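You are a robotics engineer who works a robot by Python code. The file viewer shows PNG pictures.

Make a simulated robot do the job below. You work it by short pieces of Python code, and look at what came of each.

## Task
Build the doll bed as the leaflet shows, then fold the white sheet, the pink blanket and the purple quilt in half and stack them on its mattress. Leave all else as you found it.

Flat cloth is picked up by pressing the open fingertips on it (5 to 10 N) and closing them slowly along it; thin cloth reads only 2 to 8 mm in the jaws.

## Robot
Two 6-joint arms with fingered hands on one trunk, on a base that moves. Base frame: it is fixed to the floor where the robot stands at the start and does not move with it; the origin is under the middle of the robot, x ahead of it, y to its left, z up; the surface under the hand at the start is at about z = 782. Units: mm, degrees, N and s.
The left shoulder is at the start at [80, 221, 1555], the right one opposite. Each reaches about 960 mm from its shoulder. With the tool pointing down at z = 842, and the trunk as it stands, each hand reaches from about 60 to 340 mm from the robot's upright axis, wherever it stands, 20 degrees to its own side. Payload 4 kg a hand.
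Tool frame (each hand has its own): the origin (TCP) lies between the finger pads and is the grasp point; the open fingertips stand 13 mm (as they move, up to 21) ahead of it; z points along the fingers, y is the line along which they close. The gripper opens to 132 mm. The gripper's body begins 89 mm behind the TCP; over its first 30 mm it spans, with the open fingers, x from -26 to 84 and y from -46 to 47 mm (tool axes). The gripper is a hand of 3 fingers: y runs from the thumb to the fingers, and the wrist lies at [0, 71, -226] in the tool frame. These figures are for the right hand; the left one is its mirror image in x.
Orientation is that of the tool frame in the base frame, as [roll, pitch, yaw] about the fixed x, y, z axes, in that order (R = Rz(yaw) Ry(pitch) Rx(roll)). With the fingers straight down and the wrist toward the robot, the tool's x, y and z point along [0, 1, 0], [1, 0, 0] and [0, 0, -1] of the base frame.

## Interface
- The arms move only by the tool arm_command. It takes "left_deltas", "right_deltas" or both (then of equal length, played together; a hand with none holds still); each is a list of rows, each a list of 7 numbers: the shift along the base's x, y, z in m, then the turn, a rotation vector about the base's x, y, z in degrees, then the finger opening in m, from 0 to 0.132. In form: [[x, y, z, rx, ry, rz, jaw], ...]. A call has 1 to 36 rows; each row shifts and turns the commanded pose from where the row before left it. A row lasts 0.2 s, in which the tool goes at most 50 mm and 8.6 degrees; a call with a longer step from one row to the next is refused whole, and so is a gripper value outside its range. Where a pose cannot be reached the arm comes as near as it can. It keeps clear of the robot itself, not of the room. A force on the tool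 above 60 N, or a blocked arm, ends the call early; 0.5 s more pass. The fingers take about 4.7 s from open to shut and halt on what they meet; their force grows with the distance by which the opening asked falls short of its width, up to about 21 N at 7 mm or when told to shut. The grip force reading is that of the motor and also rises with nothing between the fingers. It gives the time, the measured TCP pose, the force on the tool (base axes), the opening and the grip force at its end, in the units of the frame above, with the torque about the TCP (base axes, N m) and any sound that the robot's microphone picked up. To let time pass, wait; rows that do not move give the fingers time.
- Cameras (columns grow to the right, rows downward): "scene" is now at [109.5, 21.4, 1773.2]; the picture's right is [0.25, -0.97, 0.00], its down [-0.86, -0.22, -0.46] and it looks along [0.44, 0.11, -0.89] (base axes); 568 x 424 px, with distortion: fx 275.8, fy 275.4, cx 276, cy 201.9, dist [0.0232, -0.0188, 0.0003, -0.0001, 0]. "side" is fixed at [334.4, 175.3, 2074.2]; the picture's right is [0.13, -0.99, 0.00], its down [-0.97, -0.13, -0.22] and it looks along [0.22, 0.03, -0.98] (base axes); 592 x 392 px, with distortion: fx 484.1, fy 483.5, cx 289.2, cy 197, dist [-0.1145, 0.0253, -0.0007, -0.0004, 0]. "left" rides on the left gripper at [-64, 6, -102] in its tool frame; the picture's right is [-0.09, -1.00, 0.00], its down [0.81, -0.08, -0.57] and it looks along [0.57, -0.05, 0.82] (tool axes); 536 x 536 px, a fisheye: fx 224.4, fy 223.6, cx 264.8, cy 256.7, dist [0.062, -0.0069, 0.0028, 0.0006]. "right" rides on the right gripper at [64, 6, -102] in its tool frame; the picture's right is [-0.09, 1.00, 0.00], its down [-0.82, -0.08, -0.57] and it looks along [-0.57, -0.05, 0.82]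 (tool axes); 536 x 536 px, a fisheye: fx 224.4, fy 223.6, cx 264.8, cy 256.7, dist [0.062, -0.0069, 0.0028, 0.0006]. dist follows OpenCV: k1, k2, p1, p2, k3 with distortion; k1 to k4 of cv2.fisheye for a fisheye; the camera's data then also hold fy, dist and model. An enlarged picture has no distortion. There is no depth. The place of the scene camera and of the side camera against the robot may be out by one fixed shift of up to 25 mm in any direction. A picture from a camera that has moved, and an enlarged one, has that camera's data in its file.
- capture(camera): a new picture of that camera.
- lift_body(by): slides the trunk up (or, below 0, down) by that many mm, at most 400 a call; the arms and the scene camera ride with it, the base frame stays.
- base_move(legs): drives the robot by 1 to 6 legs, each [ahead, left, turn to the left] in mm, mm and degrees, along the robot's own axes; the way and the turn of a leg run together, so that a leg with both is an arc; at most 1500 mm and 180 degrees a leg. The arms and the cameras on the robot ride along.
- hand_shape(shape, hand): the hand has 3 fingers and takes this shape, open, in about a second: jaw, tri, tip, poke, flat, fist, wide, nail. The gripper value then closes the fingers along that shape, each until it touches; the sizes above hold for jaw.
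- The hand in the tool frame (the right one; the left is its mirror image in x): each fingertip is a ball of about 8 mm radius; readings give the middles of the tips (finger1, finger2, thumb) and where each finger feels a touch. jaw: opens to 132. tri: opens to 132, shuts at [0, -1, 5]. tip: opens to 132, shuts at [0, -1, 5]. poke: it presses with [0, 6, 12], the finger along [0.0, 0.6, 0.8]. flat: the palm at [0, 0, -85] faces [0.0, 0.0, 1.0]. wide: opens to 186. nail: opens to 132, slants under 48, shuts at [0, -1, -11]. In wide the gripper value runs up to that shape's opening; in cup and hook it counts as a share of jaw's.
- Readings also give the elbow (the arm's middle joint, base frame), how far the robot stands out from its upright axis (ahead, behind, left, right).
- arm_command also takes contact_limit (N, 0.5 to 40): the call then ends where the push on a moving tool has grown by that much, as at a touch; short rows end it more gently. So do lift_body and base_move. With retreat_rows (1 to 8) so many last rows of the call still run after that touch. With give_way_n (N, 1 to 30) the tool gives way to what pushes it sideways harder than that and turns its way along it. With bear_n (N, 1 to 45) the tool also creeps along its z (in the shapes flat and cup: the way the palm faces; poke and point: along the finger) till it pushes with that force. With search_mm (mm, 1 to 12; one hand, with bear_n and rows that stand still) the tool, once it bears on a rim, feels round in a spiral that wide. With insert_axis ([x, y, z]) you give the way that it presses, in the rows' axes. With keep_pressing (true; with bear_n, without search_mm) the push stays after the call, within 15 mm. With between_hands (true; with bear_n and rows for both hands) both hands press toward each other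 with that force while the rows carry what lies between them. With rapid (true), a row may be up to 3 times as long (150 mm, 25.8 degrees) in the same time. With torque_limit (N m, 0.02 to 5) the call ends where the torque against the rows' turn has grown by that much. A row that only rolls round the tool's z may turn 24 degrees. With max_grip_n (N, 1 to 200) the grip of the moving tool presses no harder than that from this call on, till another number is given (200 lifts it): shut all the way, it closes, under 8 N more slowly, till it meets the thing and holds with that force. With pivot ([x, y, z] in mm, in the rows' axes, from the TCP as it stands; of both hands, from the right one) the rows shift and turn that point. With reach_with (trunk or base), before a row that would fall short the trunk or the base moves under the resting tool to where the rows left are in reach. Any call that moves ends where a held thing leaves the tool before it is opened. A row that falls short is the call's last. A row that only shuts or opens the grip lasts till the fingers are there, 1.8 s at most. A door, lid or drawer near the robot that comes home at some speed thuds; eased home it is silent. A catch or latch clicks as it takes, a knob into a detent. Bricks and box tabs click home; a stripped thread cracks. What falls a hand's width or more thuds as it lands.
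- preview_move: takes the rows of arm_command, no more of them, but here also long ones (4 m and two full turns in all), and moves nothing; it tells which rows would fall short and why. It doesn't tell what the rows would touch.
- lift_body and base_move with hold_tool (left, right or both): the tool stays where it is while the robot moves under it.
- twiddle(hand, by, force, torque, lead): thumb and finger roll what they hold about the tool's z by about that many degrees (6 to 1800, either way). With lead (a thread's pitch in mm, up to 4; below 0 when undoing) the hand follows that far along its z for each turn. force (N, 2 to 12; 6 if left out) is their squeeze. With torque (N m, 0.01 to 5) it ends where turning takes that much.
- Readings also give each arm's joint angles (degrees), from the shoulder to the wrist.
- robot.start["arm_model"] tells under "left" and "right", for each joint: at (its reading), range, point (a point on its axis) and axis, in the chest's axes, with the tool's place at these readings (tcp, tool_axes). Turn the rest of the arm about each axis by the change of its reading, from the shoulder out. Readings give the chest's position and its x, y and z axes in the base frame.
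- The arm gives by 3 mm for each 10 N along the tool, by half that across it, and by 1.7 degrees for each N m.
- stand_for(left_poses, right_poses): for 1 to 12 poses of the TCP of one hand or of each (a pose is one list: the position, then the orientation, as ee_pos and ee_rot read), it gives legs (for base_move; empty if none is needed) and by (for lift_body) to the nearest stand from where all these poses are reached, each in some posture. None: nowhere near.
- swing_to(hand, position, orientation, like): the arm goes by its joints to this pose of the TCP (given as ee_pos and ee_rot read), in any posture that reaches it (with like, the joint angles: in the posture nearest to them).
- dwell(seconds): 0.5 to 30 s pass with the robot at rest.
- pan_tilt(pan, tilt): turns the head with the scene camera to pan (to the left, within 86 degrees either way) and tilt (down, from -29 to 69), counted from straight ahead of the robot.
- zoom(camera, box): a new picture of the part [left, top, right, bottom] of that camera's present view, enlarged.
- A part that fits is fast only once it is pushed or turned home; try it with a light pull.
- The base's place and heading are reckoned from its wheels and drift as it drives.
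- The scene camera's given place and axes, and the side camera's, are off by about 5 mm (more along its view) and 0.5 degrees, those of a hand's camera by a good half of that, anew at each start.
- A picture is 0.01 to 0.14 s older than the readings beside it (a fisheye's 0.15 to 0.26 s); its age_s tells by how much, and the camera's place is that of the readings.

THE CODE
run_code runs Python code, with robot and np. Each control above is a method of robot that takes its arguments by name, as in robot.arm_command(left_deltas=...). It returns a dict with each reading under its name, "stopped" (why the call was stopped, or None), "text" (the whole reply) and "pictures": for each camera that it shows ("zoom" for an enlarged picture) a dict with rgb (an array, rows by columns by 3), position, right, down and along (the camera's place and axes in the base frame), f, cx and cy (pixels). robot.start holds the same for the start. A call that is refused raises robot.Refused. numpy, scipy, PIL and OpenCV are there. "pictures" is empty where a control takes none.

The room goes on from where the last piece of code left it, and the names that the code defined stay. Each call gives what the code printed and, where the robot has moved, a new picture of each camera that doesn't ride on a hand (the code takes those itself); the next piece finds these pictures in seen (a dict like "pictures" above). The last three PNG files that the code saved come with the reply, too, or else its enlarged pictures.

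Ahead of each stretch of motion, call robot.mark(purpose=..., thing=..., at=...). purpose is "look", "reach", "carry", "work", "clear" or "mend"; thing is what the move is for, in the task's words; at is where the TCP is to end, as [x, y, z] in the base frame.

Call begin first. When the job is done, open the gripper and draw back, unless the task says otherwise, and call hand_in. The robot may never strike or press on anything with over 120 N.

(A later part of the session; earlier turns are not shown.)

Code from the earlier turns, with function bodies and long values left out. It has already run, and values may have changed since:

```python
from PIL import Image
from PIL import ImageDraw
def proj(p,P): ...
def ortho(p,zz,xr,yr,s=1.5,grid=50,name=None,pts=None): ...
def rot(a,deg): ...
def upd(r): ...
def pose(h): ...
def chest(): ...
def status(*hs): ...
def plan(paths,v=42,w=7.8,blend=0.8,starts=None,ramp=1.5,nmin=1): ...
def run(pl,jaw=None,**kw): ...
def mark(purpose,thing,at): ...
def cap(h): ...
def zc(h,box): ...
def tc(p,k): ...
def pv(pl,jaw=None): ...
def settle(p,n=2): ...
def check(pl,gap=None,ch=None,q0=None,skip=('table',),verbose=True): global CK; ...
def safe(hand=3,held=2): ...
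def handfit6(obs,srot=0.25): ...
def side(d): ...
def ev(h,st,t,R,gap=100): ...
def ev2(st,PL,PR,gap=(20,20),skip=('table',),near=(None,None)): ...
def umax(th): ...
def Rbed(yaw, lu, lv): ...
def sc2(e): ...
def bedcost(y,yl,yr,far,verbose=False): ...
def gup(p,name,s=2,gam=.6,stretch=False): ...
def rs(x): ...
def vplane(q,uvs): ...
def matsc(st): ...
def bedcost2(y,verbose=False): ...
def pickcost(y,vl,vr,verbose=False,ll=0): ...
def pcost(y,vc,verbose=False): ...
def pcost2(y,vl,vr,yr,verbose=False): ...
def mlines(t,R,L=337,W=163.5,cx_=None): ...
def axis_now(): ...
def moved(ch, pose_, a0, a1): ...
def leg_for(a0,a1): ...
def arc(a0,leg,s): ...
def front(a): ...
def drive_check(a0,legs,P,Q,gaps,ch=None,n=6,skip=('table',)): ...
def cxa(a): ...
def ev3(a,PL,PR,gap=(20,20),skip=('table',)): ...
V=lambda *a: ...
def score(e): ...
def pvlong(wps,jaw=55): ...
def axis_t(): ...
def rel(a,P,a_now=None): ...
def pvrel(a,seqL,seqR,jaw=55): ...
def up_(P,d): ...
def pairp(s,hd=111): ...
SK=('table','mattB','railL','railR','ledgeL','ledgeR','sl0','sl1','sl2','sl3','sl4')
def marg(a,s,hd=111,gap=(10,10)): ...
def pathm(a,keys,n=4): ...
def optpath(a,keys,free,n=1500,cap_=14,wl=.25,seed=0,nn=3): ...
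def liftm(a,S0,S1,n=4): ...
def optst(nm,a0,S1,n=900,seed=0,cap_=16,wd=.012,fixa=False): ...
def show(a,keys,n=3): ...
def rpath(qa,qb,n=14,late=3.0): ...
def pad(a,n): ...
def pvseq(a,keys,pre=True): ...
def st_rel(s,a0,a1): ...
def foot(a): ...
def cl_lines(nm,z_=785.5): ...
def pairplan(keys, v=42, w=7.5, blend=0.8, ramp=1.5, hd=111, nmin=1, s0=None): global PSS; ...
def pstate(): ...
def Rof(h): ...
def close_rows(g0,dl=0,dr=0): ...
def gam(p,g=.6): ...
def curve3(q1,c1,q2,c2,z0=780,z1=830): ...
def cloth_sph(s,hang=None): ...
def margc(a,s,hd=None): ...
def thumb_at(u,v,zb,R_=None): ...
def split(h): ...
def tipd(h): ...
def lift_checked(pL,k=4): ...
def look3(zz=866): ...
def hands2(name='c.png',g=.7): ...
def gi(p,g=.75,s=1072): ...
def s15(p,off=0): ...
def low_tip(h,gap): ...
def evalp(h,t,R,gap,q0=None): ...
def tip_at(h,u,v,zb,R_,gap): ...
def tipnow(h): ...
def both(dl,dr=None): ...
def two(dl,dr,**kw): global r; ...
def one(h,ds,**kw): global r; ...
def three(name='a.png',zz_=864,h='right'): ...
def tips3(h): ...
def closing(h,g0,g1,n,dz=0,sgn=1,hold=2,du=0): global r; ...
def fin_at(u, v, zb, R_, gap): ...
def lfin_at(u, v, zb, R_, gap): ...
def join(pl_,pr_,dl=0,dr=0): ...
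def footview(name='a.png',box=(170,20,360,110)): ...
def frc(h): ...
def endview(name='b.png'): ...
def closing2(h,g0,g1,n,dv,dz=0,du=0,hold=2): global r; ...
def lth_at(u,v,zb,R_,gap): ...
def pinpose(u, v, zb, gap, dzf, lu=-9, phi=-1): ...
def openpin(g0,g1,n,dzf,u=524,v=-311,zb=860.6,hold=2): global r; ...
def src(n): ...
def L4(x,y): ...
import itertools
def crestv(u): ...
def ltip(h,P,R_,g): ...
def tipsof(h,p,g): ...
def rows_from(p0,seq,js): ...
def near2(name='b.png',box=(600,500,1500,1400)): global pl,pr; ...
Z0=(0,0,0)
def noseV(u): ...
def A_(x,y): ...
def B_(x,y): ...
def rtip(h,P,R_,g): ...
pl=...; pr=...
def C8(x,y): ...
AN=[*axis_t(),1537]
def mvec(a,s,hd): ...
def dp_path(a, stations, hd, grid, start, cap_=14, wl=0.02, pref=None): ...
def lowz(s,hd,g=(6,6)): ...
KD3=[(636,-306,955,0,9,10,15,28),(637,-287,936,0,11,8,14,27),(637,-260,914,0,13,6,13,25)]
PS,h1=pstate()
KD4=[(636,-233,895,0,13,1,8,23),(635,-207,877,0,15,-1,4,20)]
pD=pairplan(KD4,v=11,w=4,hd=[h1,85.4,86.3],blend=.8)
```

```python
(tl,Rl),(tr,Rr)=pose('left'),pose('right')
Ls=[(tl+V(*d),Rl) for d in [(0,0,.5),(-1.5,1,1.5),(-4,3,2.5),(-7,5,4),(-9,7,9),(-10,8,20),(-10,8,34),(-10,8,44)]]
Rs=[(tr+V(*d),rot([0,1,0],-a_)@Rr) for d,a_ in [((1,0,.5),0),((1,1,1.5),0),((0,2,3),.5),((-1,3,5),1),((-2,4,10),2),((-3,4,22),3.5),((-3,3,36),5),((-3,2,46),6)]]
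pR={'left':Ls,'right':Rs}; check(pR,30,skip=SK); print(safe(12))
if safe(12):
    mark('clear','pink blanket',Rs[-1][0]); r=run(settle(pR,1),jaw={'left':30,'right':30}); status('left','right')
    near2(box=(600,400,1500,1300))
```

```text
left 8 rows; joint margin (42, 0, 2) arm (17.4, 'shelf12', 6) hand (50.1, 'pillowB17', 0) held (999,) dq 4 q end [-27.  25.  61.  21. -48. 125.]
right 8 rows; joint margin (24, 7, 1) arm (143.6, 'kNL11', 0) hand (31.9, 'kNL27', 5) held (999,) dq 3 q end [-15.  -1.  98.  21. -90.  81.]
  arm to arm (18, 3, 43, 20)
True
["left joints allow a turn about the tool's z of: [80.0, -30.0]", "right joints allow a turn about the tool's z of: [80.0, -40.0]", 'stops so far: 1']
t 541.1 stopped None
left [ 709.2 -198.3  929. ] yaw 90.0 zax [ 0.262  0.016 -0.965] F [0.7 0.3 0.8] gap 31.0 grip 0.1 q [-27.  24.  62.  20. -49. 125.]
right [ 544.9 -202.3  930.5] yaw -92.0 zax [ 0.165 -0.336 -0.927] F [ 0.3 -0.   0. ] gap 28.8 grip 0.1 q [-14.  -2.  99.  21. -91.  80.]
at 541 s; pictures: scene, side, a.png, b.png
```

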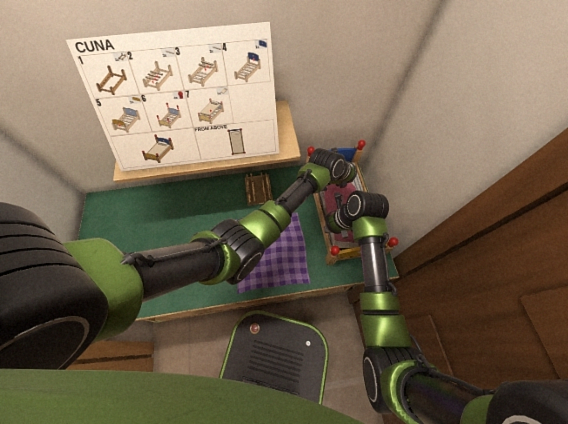

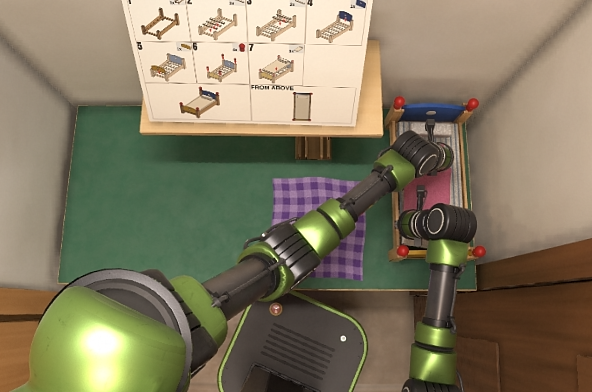

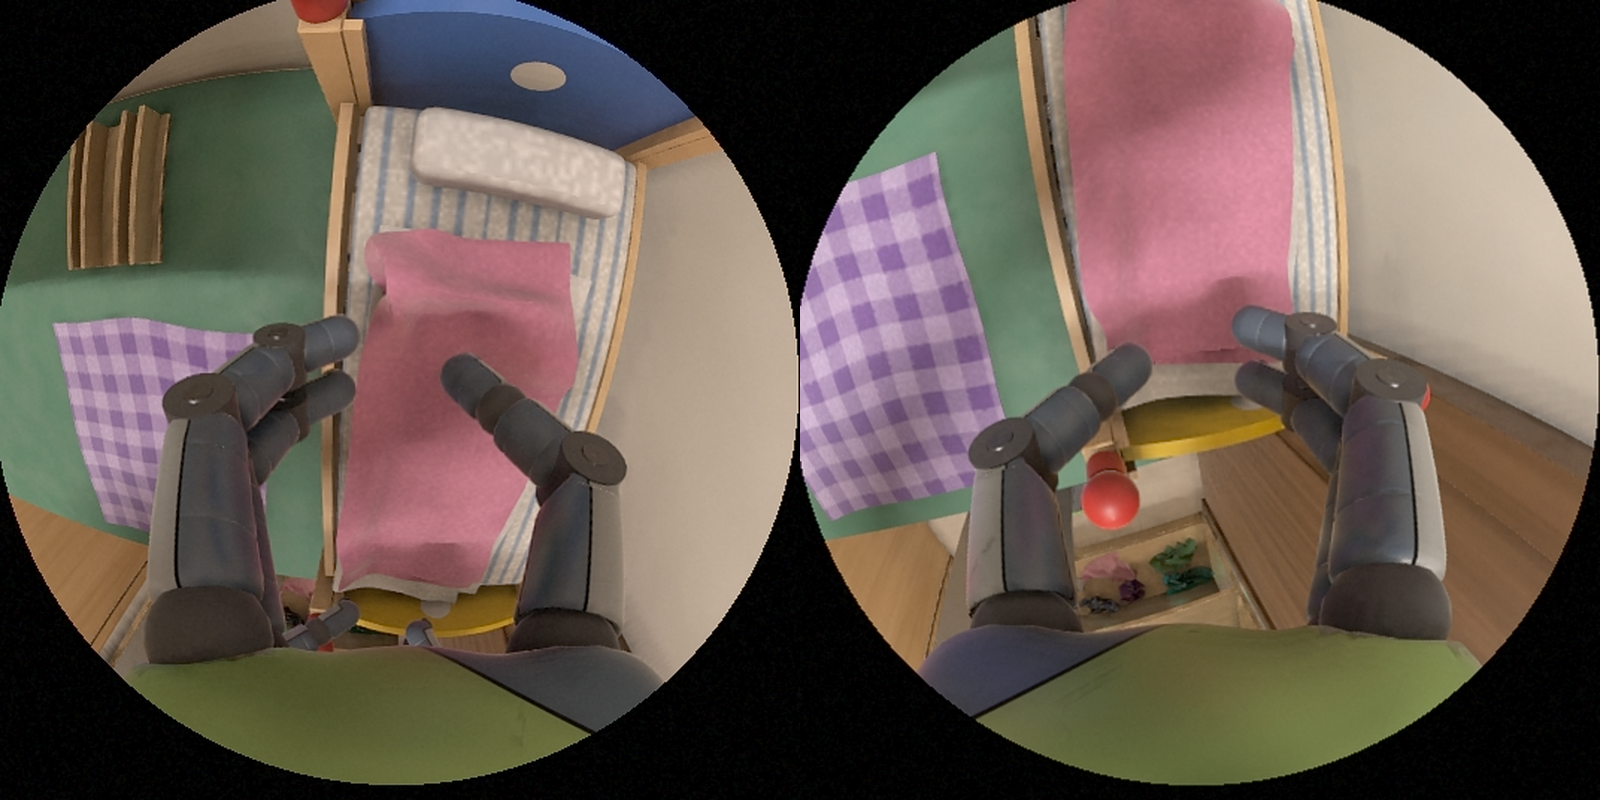

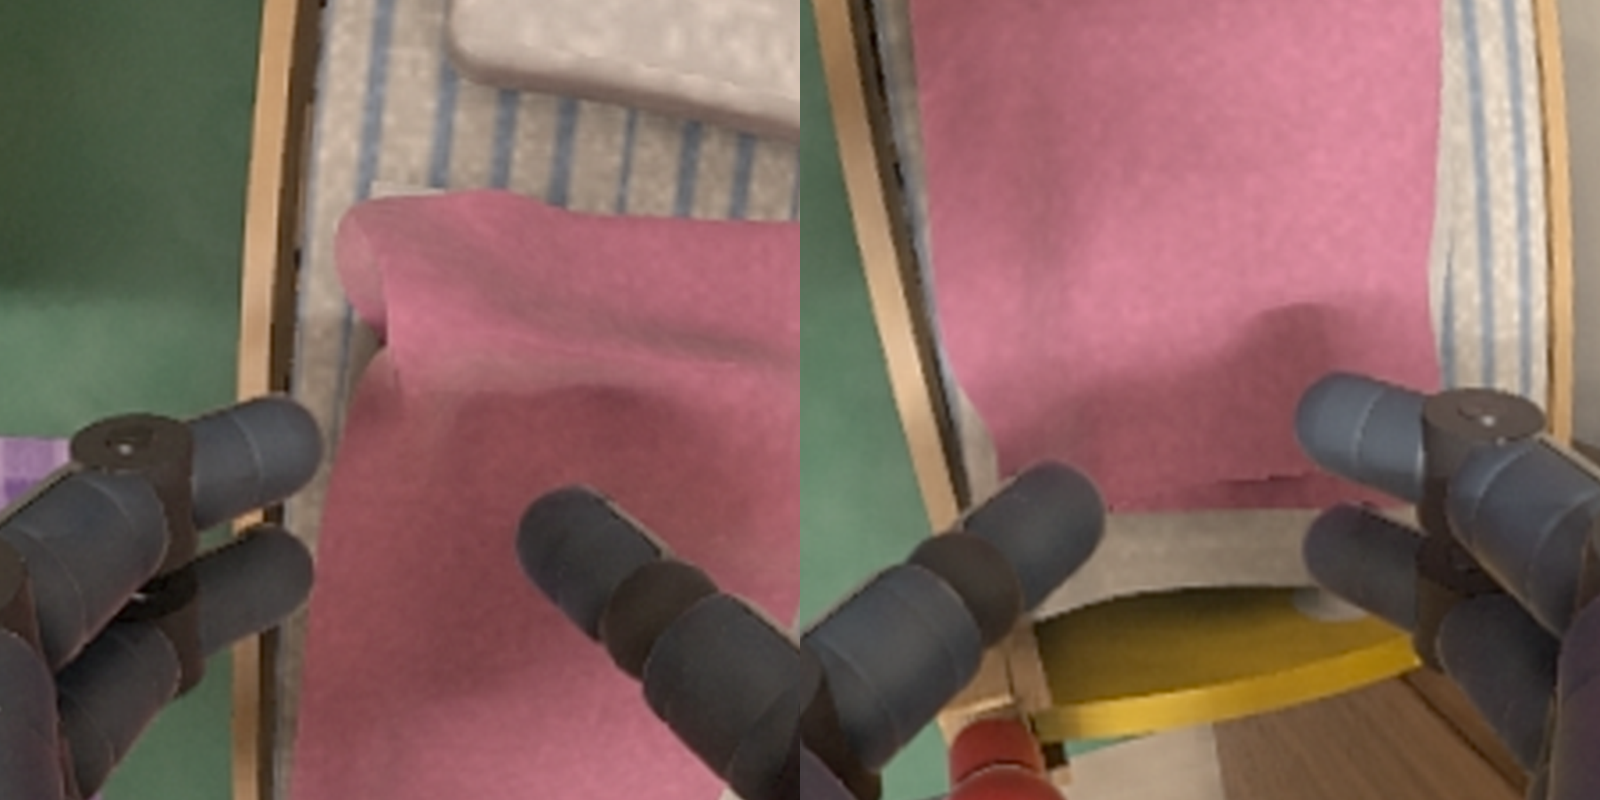

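```python
c=zc('left',[230,130,400,300]); c2=zc('right',[160,0,340,180]); qc=tc(c,'L'); ZF=c
W=Image.new('RGB',(1800,900)); W.paste(gi(c,.8,900),(0,0)); W.paste(gi(c2,.8,900),(900,0)); W.save('a.png')
o0=ortho(tc(pl,'L'),866,(480,810),(-340,-150),s=3.2,grid=25); o1=ortho(tc(pr,'R'),866,(480,810),(-340,-150),s=3.2,grid=25)
W=Image.new('RGB',(o0.width*2,o0.height)); W.paste(o0,(0,0)); W.paste(o1,(o0.width,0)); W.save('b.png'); print(qc['position'],tc(pr,'R')['position'])
```

```text
[ 747.21792869 -191.06719118 1045.10159104] [ 591.25806814 -172.64036071 1039.23495369]
at 541 s; pictures: a.png, b.png
```

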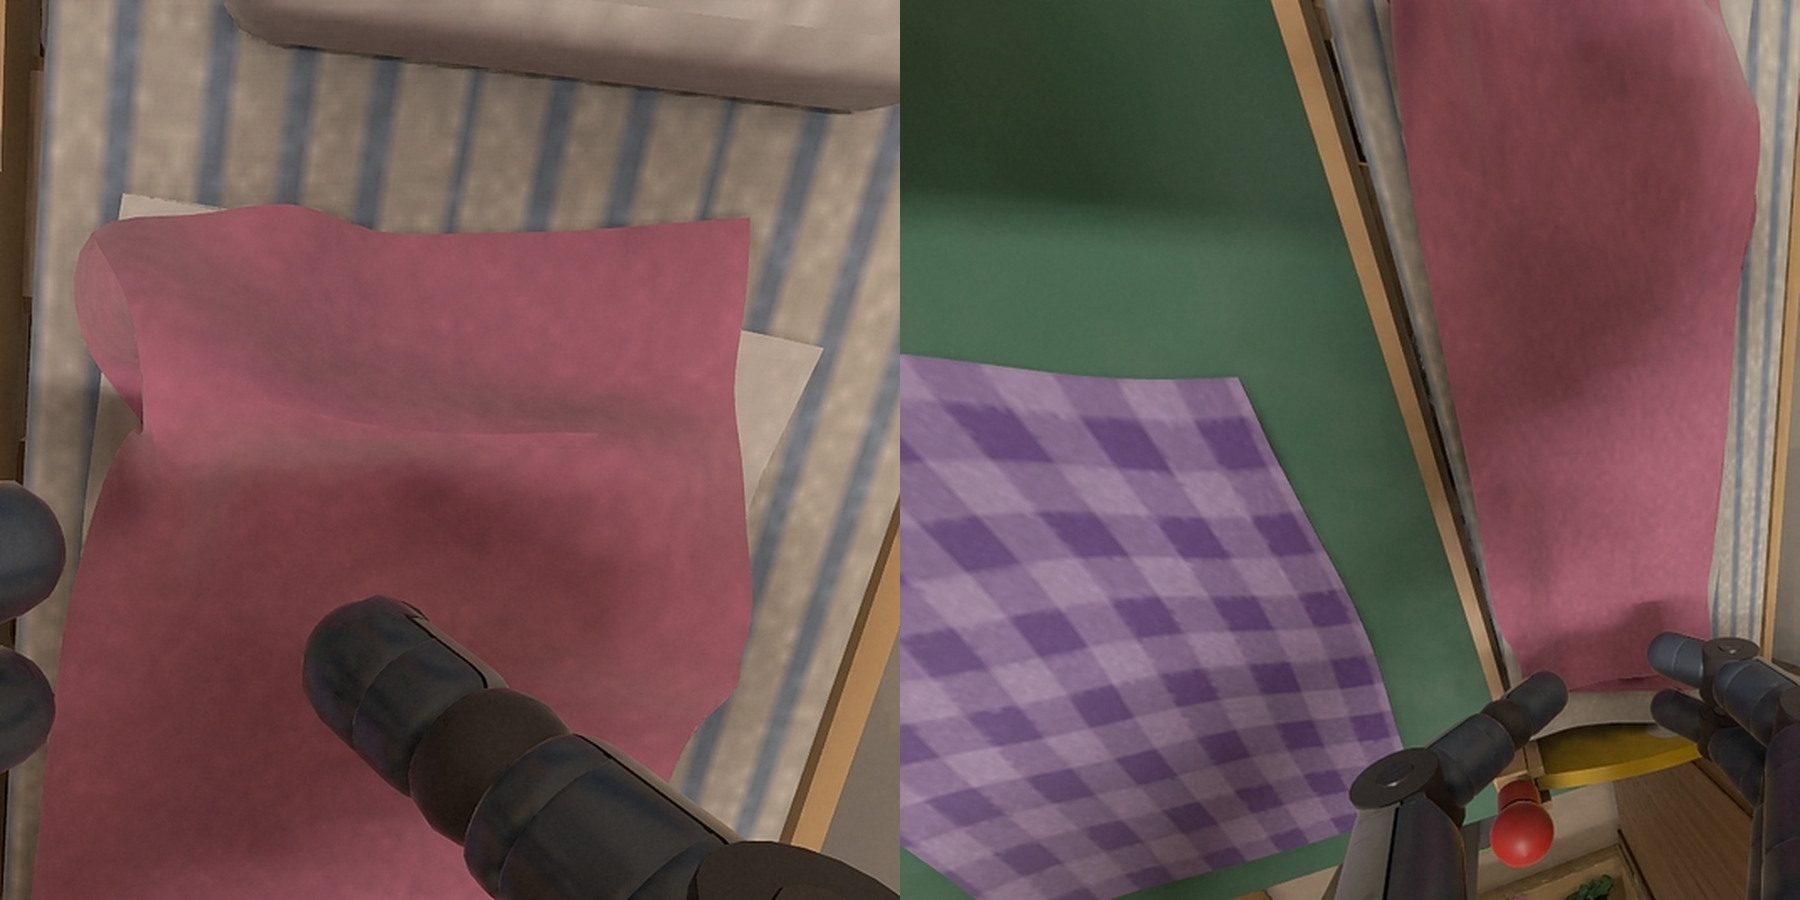

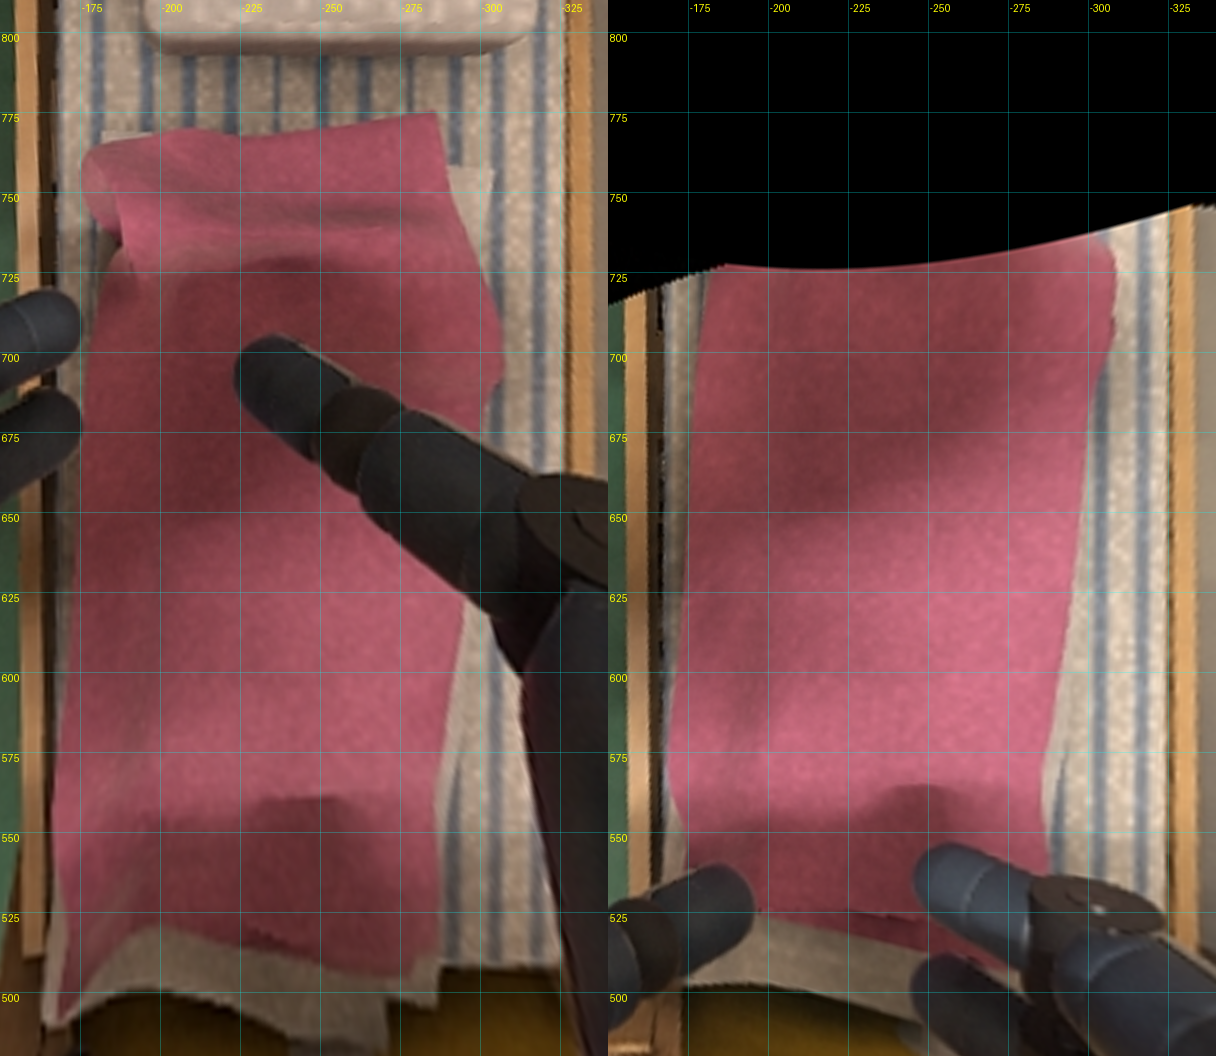

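```python
ch=chest(); g3=30
for lu,lv,yw in ((15,-8,90),(20,-8,90),(25,-8,90),(20,-12,90),(20,-8,100),(20,-8,80)):
    R_=Rbed(yw,lu,lv)
    for P in (V(753,-243,863.5),V(767,-243,863.5)):
        T_=rtip('left',P,R_,g3); print(lu,lv,yw,evalp('left',*T_,g3),tipsof('left',T_,g3)[:2])
RRp=Rbed(-90,8,12); TRp=ltip('right',V(572,-222,863.5),RRp,g3); print(evalp('right',*TRp,g3),tipsof('right',TRp,g3))
print(ev3(AN,rtip('left',V(753,-243,863.5),Rbed(90,20,-8),g3),TRp,(30,30),SK)[2])
```

```text
15 -8 90 None [[741.5, -196.9, 866.3], [764.7, -197.8, 872.5]]
15 -8 90 None [[755.5, -196.9, 866.3], [778.7, -197.8, 872.5]]
20 -8 90 None [[741.9, -196.8, 865.4], [764.4, -198.0, 873.5]]
20 -8 90 None [[755.9, -196.8, 865.4], [778.4, -198.0, 873.5]]
25 -8 90 None [[742.3, -196.7, 864.4], [764.1, -198.1, 874.5]]
25 -8 90 None [[756.3, -196.7, 864.4], [778.1, -198.1, 874.5]]
20 -12 90 None [[741.9, -197.1, 868.6], [764.4, -198.8, 876.6]]
20 -12 90 None [[755.9, -197.1, 868.6], [778.4, -198.8, 876.6]]
20 -8 100 None [[734.6, -199.2, 862.3], [756.8, -196.2, 870.9]]
20 -8 100 None [[748.6, -199.2, 862.3], [770.8, -196.2, 870.9]]
20 -8 80 None [[749.6, -195.8, 868.3], [771.8, -201.1, 875.8]]
20 -8 80 None [[763.6, -195.8, 868.3], [785.8, -201.1, 875.8]]
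(25, 4, (92.4, 'rdoor13'), (57.4, 'foot20'), (58.5, 'kNL27'), array([ -5.,   7.,  80.,  29., -90.,  68.])) [[584.0, -266.8, 874.2], [560.2, -267.4, 870.9], [571.9, -221.4, 863.9]]
Traceback (most recent call last):
  File "code393", line 7, in <module>
    print(ev3(AN,rtip('left',V(753,-243,863.5),Rbed(90,20,-8),g3),TRp,(30,30),SK)[2])
          ~~~~~~~~~~~~~~~~~~~~~~~~~~~~~~~~~~~~~~~~~~~~~~~~~~~~~~~~~~~~~~~~~~~~~~~^^^
TypeError: 'NoneType' object is not subscriptable
at 541 s; pictures: none, as the robot has not moved
```

```python
for zc_ in (1510,1490,1470):
  for lu,lv,yw in ((18,-10,85),(24,-10,85),(24,-10,78),(30,-12,80)):
    R_=Rbed(yw,lu,lv); o=[]
    for P in (V(753,-243,863.5),V(767,-243,863.5)):
        e=ev3([*AN[:3],zc_],rtip('left',P,R_,g3),TRp,(30,30),SK); o.append((e[0][:6],e[1][:2],e[2]) if e else None)
    print(zc_,lu,lv,yw,o,tipsof('left',rtip('left',P,R_,g3),g3)[:2])
```

```text
1510 18 -10 85 [None, None] [[759.6, -196.3, 868.8], [782.3, -199.7, 875.7]]
1510 24 -10 85 [((22, 2, 50, 'shelf11', 13, 'pillowB17'), (22, 4), 12), None] [[759.9, -196.2, 868.0], [781.8, -199.9, 877.2]]
1510 24 -10 78 [None, None] [[765.2, -196.0, 870.4], [786.7, -202.6, 879.0]]
1510 30 -12 80 [((22, 2, 64, 'shelf11', 11, 'pillowB17'), (22, 4), 6), None] [[763.9, -196.2, 871.1], [784.4, -202.7, 881.7]]
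1490 18 -10 85 [((25, 2, 38, 'shelf10', 13, 'pillowB17'), (19, 4), 23), None] [[759.6, -196.3, 868.8], [782.3, -199.7, 875.7]]
1490 24 -10 85 [((34, 2, 50, 'shelf11', 13, 'pillowB17'), (19, 4), 12), ((27, 2, 43, 'shelf10', -1, 'pillowB17'), (19, 4), 26)] [[759.9, -196.2, 868.0], [781.8, -199.9, 877.2]]
1490 24 -10 78 [((30, 2, 47, 'shelf11', 9, 'pillowB17'), (19, 4), 14), ((20, 2, 38, 'shelf10', -5, 'pillowB17'), (19, 4), 28)] [[765.2, -196.0, 870.4], [786.7, -202.6, 879.0]]
1490 30 -12 80 [((34, 2, 64, 'shelf11', 11, 'pillowB17'), (19, 4), 6), ((27, 2, 57, 'shelf11', -2, 'pillowB17'), (19, 4), 19)] [[763.9, -196.2, 871.1], [784.4, -202.7, 881.7]]
1470 18 -10 85 [((35, 2, 38, 'shelf10', 13, 'pillowB17'), (16, 4), 23), ((28, 2, 29, 'shelf10', -1, 'pillowB17'), (16, 4), 37)] [[759.6, -196.3, 868.8], [782.3, -199.7, 875.7]]
1470 24 -10 85 [((41, 2, 50, 'shelf11', 13, 'pillowB17'), (16, 4), 12), ((36, 2, 44, 'shelf10', -1, 'pillowB17'), (16, 4), 26)] [[759.9, -196.2, 868.0], [781.8, -199.9, 877.2]]
1470 24 -10 78 [((38, 2, 47, 'shelf11', 9, 'pillowB17'), (16, 4), 14), ((32, 2, 38, 'shelf10', -5, 'pillowB17'), (16, 4), 28)] [[765.2, -196.0, 870.4], [786.7, -202.6, 879.0]]
1470 30 -12 80 [((41, 2, 65, 'shelf11', 11, 'pillowB17'), (16, 4), 6), ((36, 2, 57, 'shelf11', -2, 'pillowB17'), (16, 4), 19)] [[763.9, -196.2, 871.1], [784.4, -202.7, 881.7]]
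at 541 s; pictures: none, as the robot has not moved
```

```python
g4=50; RLs=Rbed(90,19,-3.2); TLs=lfin_at(746,-196,863.3,RLs,g4); print(tipsof('left',TLs,g4))
RRp=Rbed(-90,11,14); TRp=ltip('right',V(570,-222,863.5),RRp,g3)
DZ=62
HL=(TLs[0]+V(0,0,DZ+6),RLs); HR=(TRp[0]+V(0,0,DZ+6),RRp)
for dz in (0,-30,-DZ):
    e=ev3([*AN[:3],1537+dz],(HL[0]+V(0,0,dz),RLs),(HR[0]+V(0,0,dz),RRp),(g4,g3),SK); print(dz,e and (e[0][:6],e[1][:6],e[2]))
for du in (0,12):
    e=ev3([*AN[:3],1537-DZ],(TLs[0]+V(du,0,0),RLs),TRp,(g4,g3),SK); print(du,e and (e[0][:6],e[1][:6],e[2]))
PA=plan({'left':[HL],'right':[HR]},v=16,w=3); check(PA,{'left':g4,'right':g3},skip=SK); print(safe(10))
```

```text
[[746.2, -196.0, 862.8], [768.9, -196.4, 870.6], [757.2, -262.6, 864.0]]
0 ((42, 2, 35, 'shelf11', 54, 'pillowB23'), (18, 4, 94, 'rdoor13', 70, 'kNL26'), 32)
-30 ((42, 2, 28, 'shelf11', 29, 'pillowB17'), (18, 4, 94, 'rdoor13', 58, 'kNL27'), 32)
-62 ((42, 2, 29, 'shelf11', 12, 'pillowB17'), (18, 4, 94, 'rdoor13', 53, 'kNL28'), 32)
0 ((40, 2, 30, 'shelf11', 12, 'pillowB17'), (19, 4, 94, 'rdoor13', 52, 'kNL28'), 32)
12 ((35, 2, 24, 'shelf11', 0, 'pillowB17'), (19, 4, 94, 'rdoor13', 52, 'kNL28'), 44)
left 6 rows; joint margin (43, 5, 2) arm (19.1, 'shelf12', 0) hand (53.4, 'shelf8', 0) held (999,) dq 4 q end [-27.  36.  45.  18. -43. 123.]
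right 6 rows; joint margin (18, 4, 4) arm (93.7, 'rdoor13', 5) hand (36.8, 'kNL26', 0) held (999,) dq 2 q end [ -6.   4.  95.  28. -97.  72.]
  arm to arm (21, 0, 43, 20)
True
at 541 s; pictures: none, as the robot has not moved
```

```python
mark('mend','pink blanket',TLs[0])
r=run(PA,jaw={'left':g4,'right':g3}); status('left','right')
pl=cap('left'); qL=tc(pl,'L'); im=gi(pl,.75,2144); d=ImageDraw.Draw(im)
for X in tipsof('left',TLs,g4):
    uv=(np.array(proj(qL,V(*X)))+.5)*4; d.ellipse([uv[0]-6,uv[1]-6,uv[0]+6,uv[1]+6],fill=(0,0,255))
im.crop((600,400,1600,1400)).save('a.png'); o0=ortho(qL,866,(660,810),(-340,-150),s=5,grid=25,name='b.png')
```

```text
["left joints allow a turn about the tool's z of: [40.0, -30.0]", "right joints allow a turn about the tool's z of: [90.0, -30.0]", 'stops so far: 1']
t 542.8 stopped None
left [ 756.2 -230.2  945.4] yaw 90.2 zax [ 0.328  0.056 -0.943] F [0.4 0.5 1.7] gap 49.9 grip 0.1 q [-27.  35.  47.  17. -44. 124.]
right [ 569.4 -243.   948.9] yaw -90.2 zax [ 0.187 -0.239 -0.953] F [0.3 0.4 0.7] gap 28.8 grip 0.1 q [ -6.   4.  96.  28. -97.  73.]
at 543 s; pictures: scene, side, a.png, b.png
```

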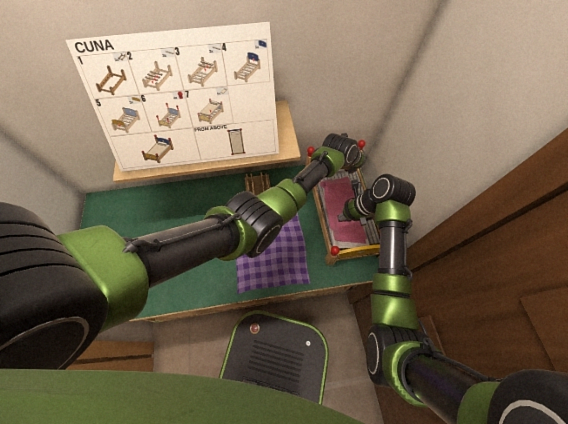

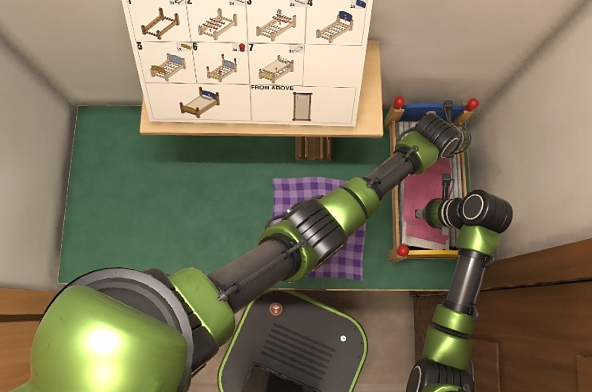

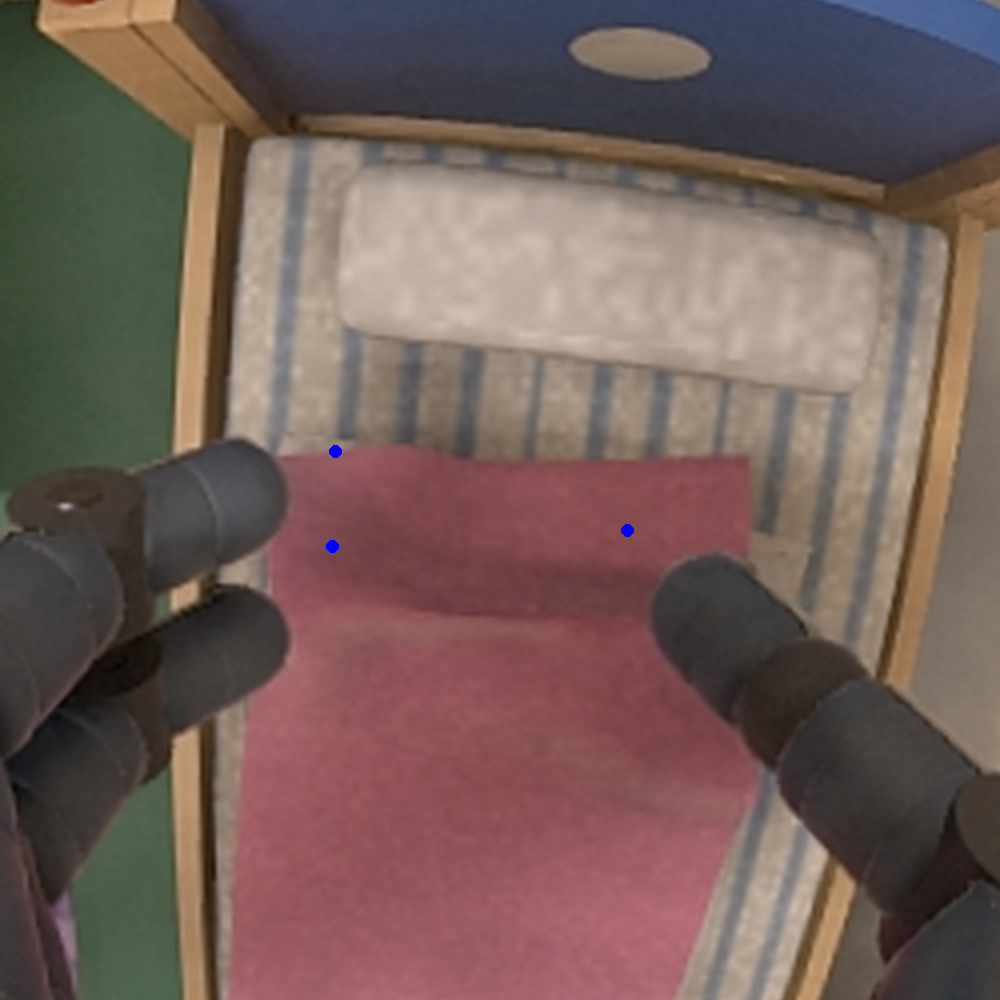

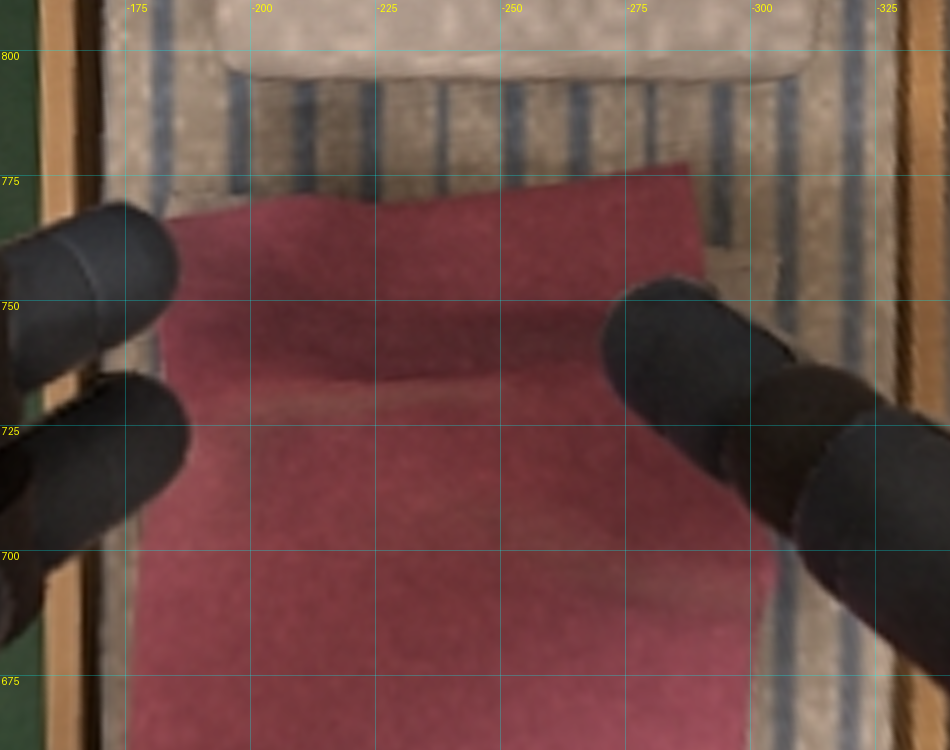

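```python
r=upd(robot.lift_body(by=-DZ)); ch=chest(); AN=[*AN[:3],float(ch[0][2])]; print(ch[0],tips3('left'),tips3('right'))
zl=min(tips3('left')[1][2],tips3('left')[2][2]); zr=tips3('right')[2][2]
dl=(861.6-zl)/3; dr=(861.3-zr)/3
two([(0,0,dl)]*3+[Z0]*2,[(0,0,dr)]*3+[Z0]*2); print(tips3('left'),tips3('right')); frc('left'); frc('right')
near2(box=(500,400,1600,1500))
```

```text
[ 148.46970723   92.90928516 1474.5       ] [[769.5, -197.1, 877.5], [746.3, -197.4, 869.1], [757.8, -264.3, 870.1]] [[581.6, -265.3, 883.4], [558.4, -266.9, 878.0], [570.3, -220.6, 870.7]]
None [[769.4, -197.1, 871.1], [746.2, -197.4, 862.7]] [[569.9, -221.1, 862.1]]
['left_mean force: [0.48, 0.59, 4.67]', 'right_mean force: [0.13, 0.95, 4.6]']
[[769.4, -197.1, 871.1], [746.2, -197.4, 862.7], [757.7, -264.4, 863.7]] [[581.6, -265.0, 875.7], [558.3, -266.6, 870.2], [569.9, -221.1, 862.1]]
['left_mean force: [0.48, 0.59, 4.67]', 'left_ft_torque: [0.02, 0.17, -0.03]']
['right_mean force: [0.13, 0.95, 4.6]', 'right_ft_torque: [0.05, 0.05, 0.02]']
at 545 s; pictures: scene, side, a.png, b.png
```

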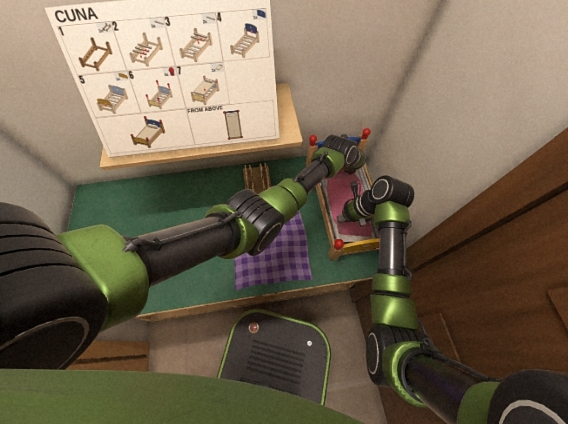

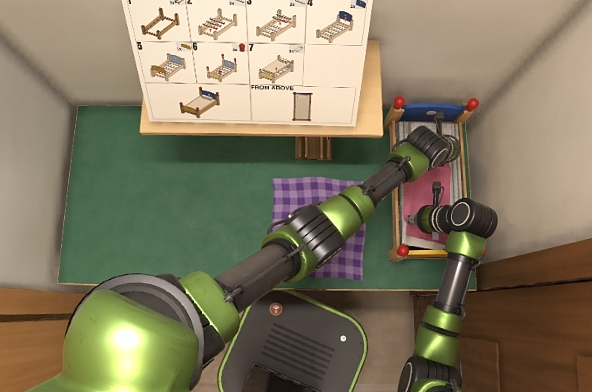

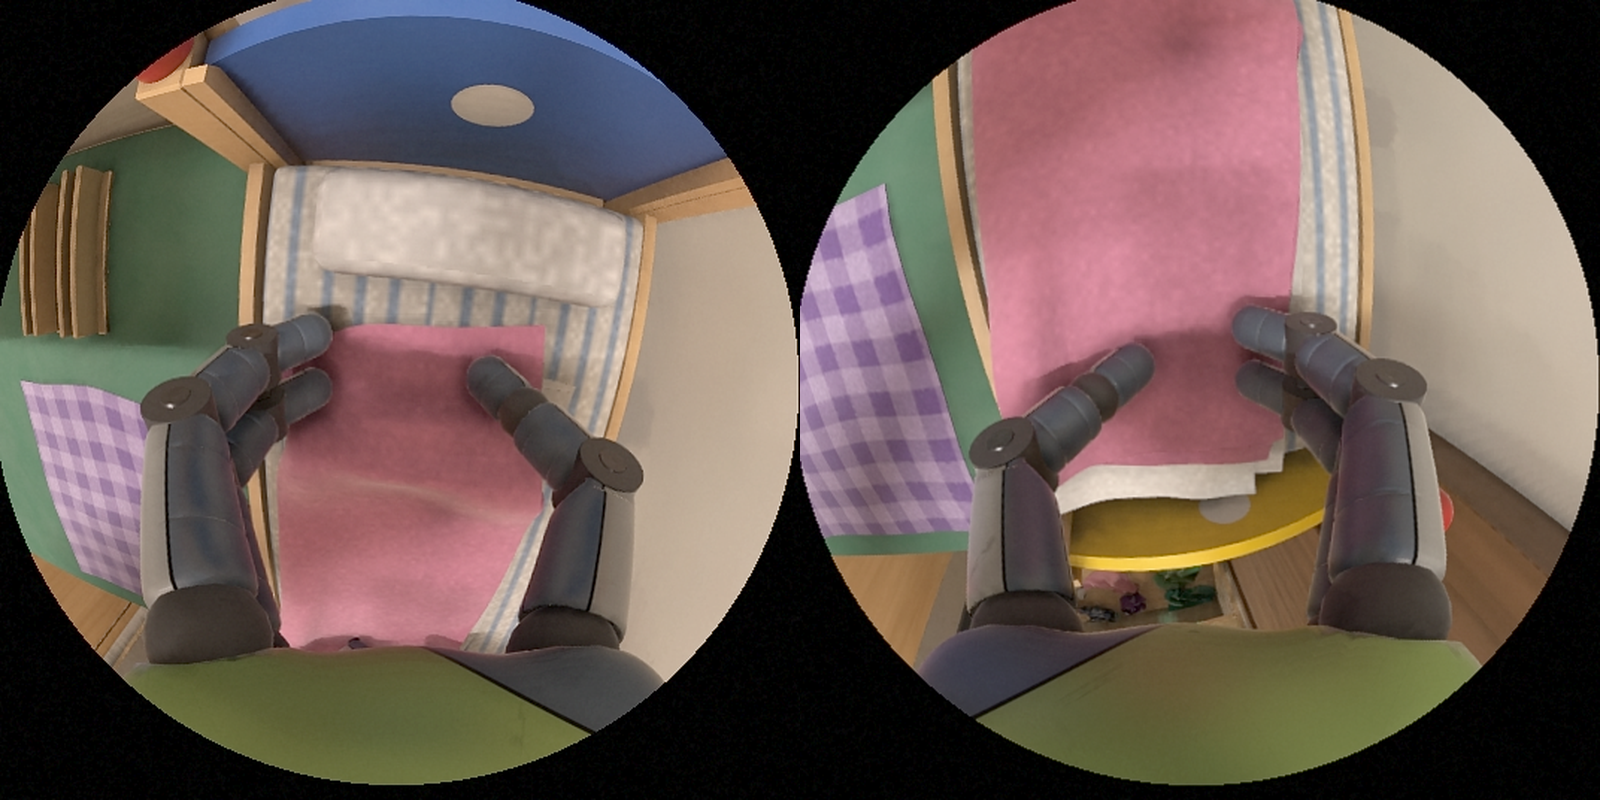

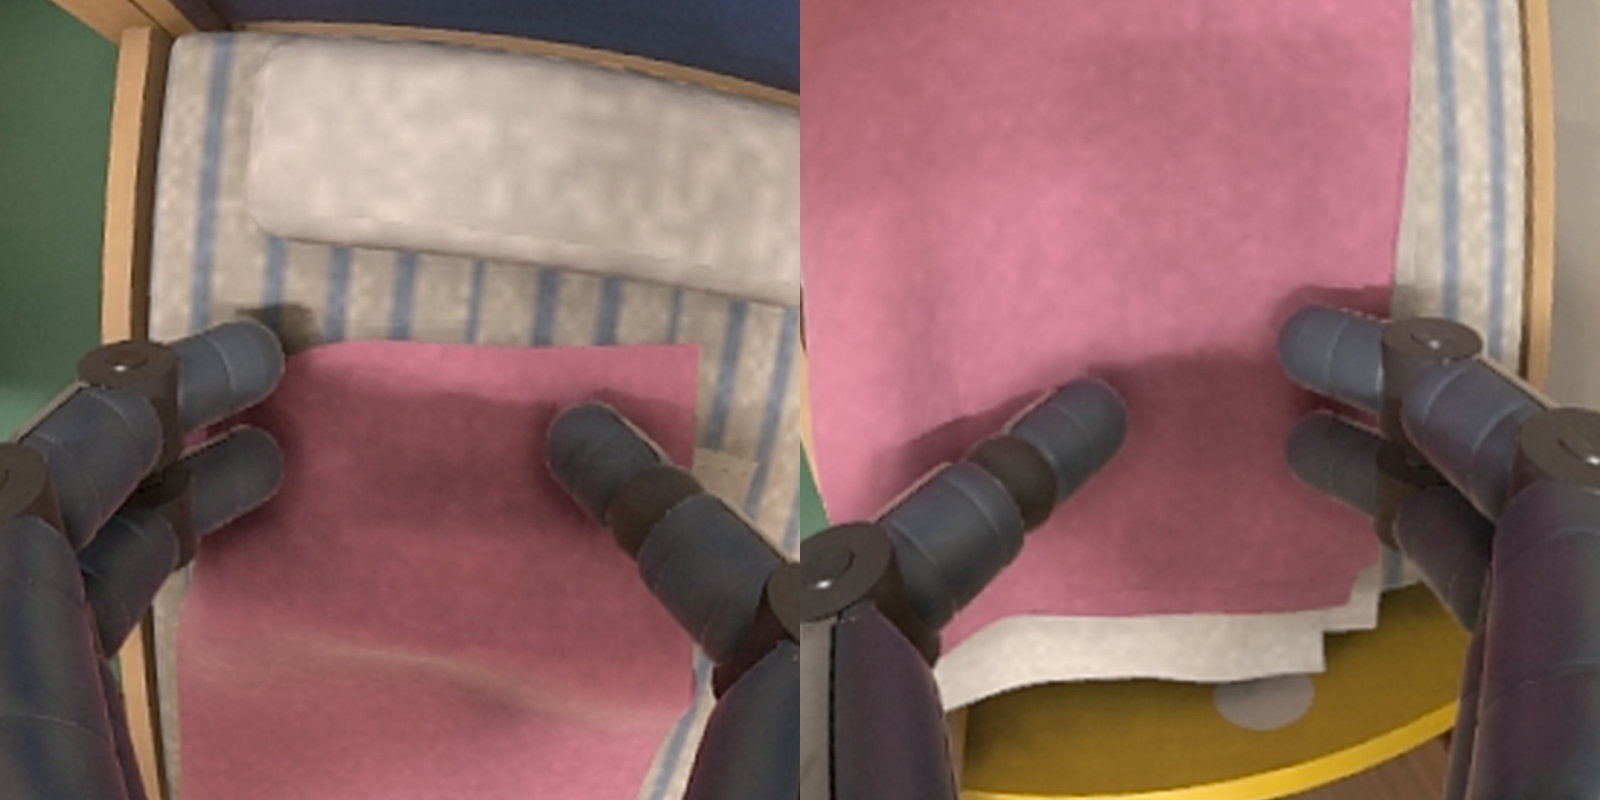

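```python
mark('mend','pink blanket',pose('left')[0]+V(12,0,0))
two([(0,0,-.8)]+[(3.1,0,0)]*4+[Z0]*2,[(0,0,-.5)]+[Z0]*6); print(tips3('left')); frc('left'); frc('right')
near2(box=(500,400,1600,1500)); o0=ortho(tc(pl,'L'),866,(620,810),(-340,-150),s=4.5,grid=25,name='c.png')
```

```text
None [[780.9, -197.5, 871.2], [757.7, -197.8, 862.8]] [[569.8, -219.9, 863.4]]
['left_mean force: [-1.14, -0.16, 5.08]', 'right_mean force: [-0.04, 0.04, 8.5]']
[[780.9, -197.5, 871.2], [757.7, -197.8, 862.8], [769.2, -264.7, 863.7]]
['left_mean force: [-1.14, -0.16, 5.08]', 'left_ft_torque: [0.05, 0.15, 0.06]']
['right_mean force: [-0.04, 0.04, 8.5]', 'right_ft_torque: [0.2, 0.06, 0.03]']
at 547 s; pictures: scene, side, a.png, b.png, c.png
```

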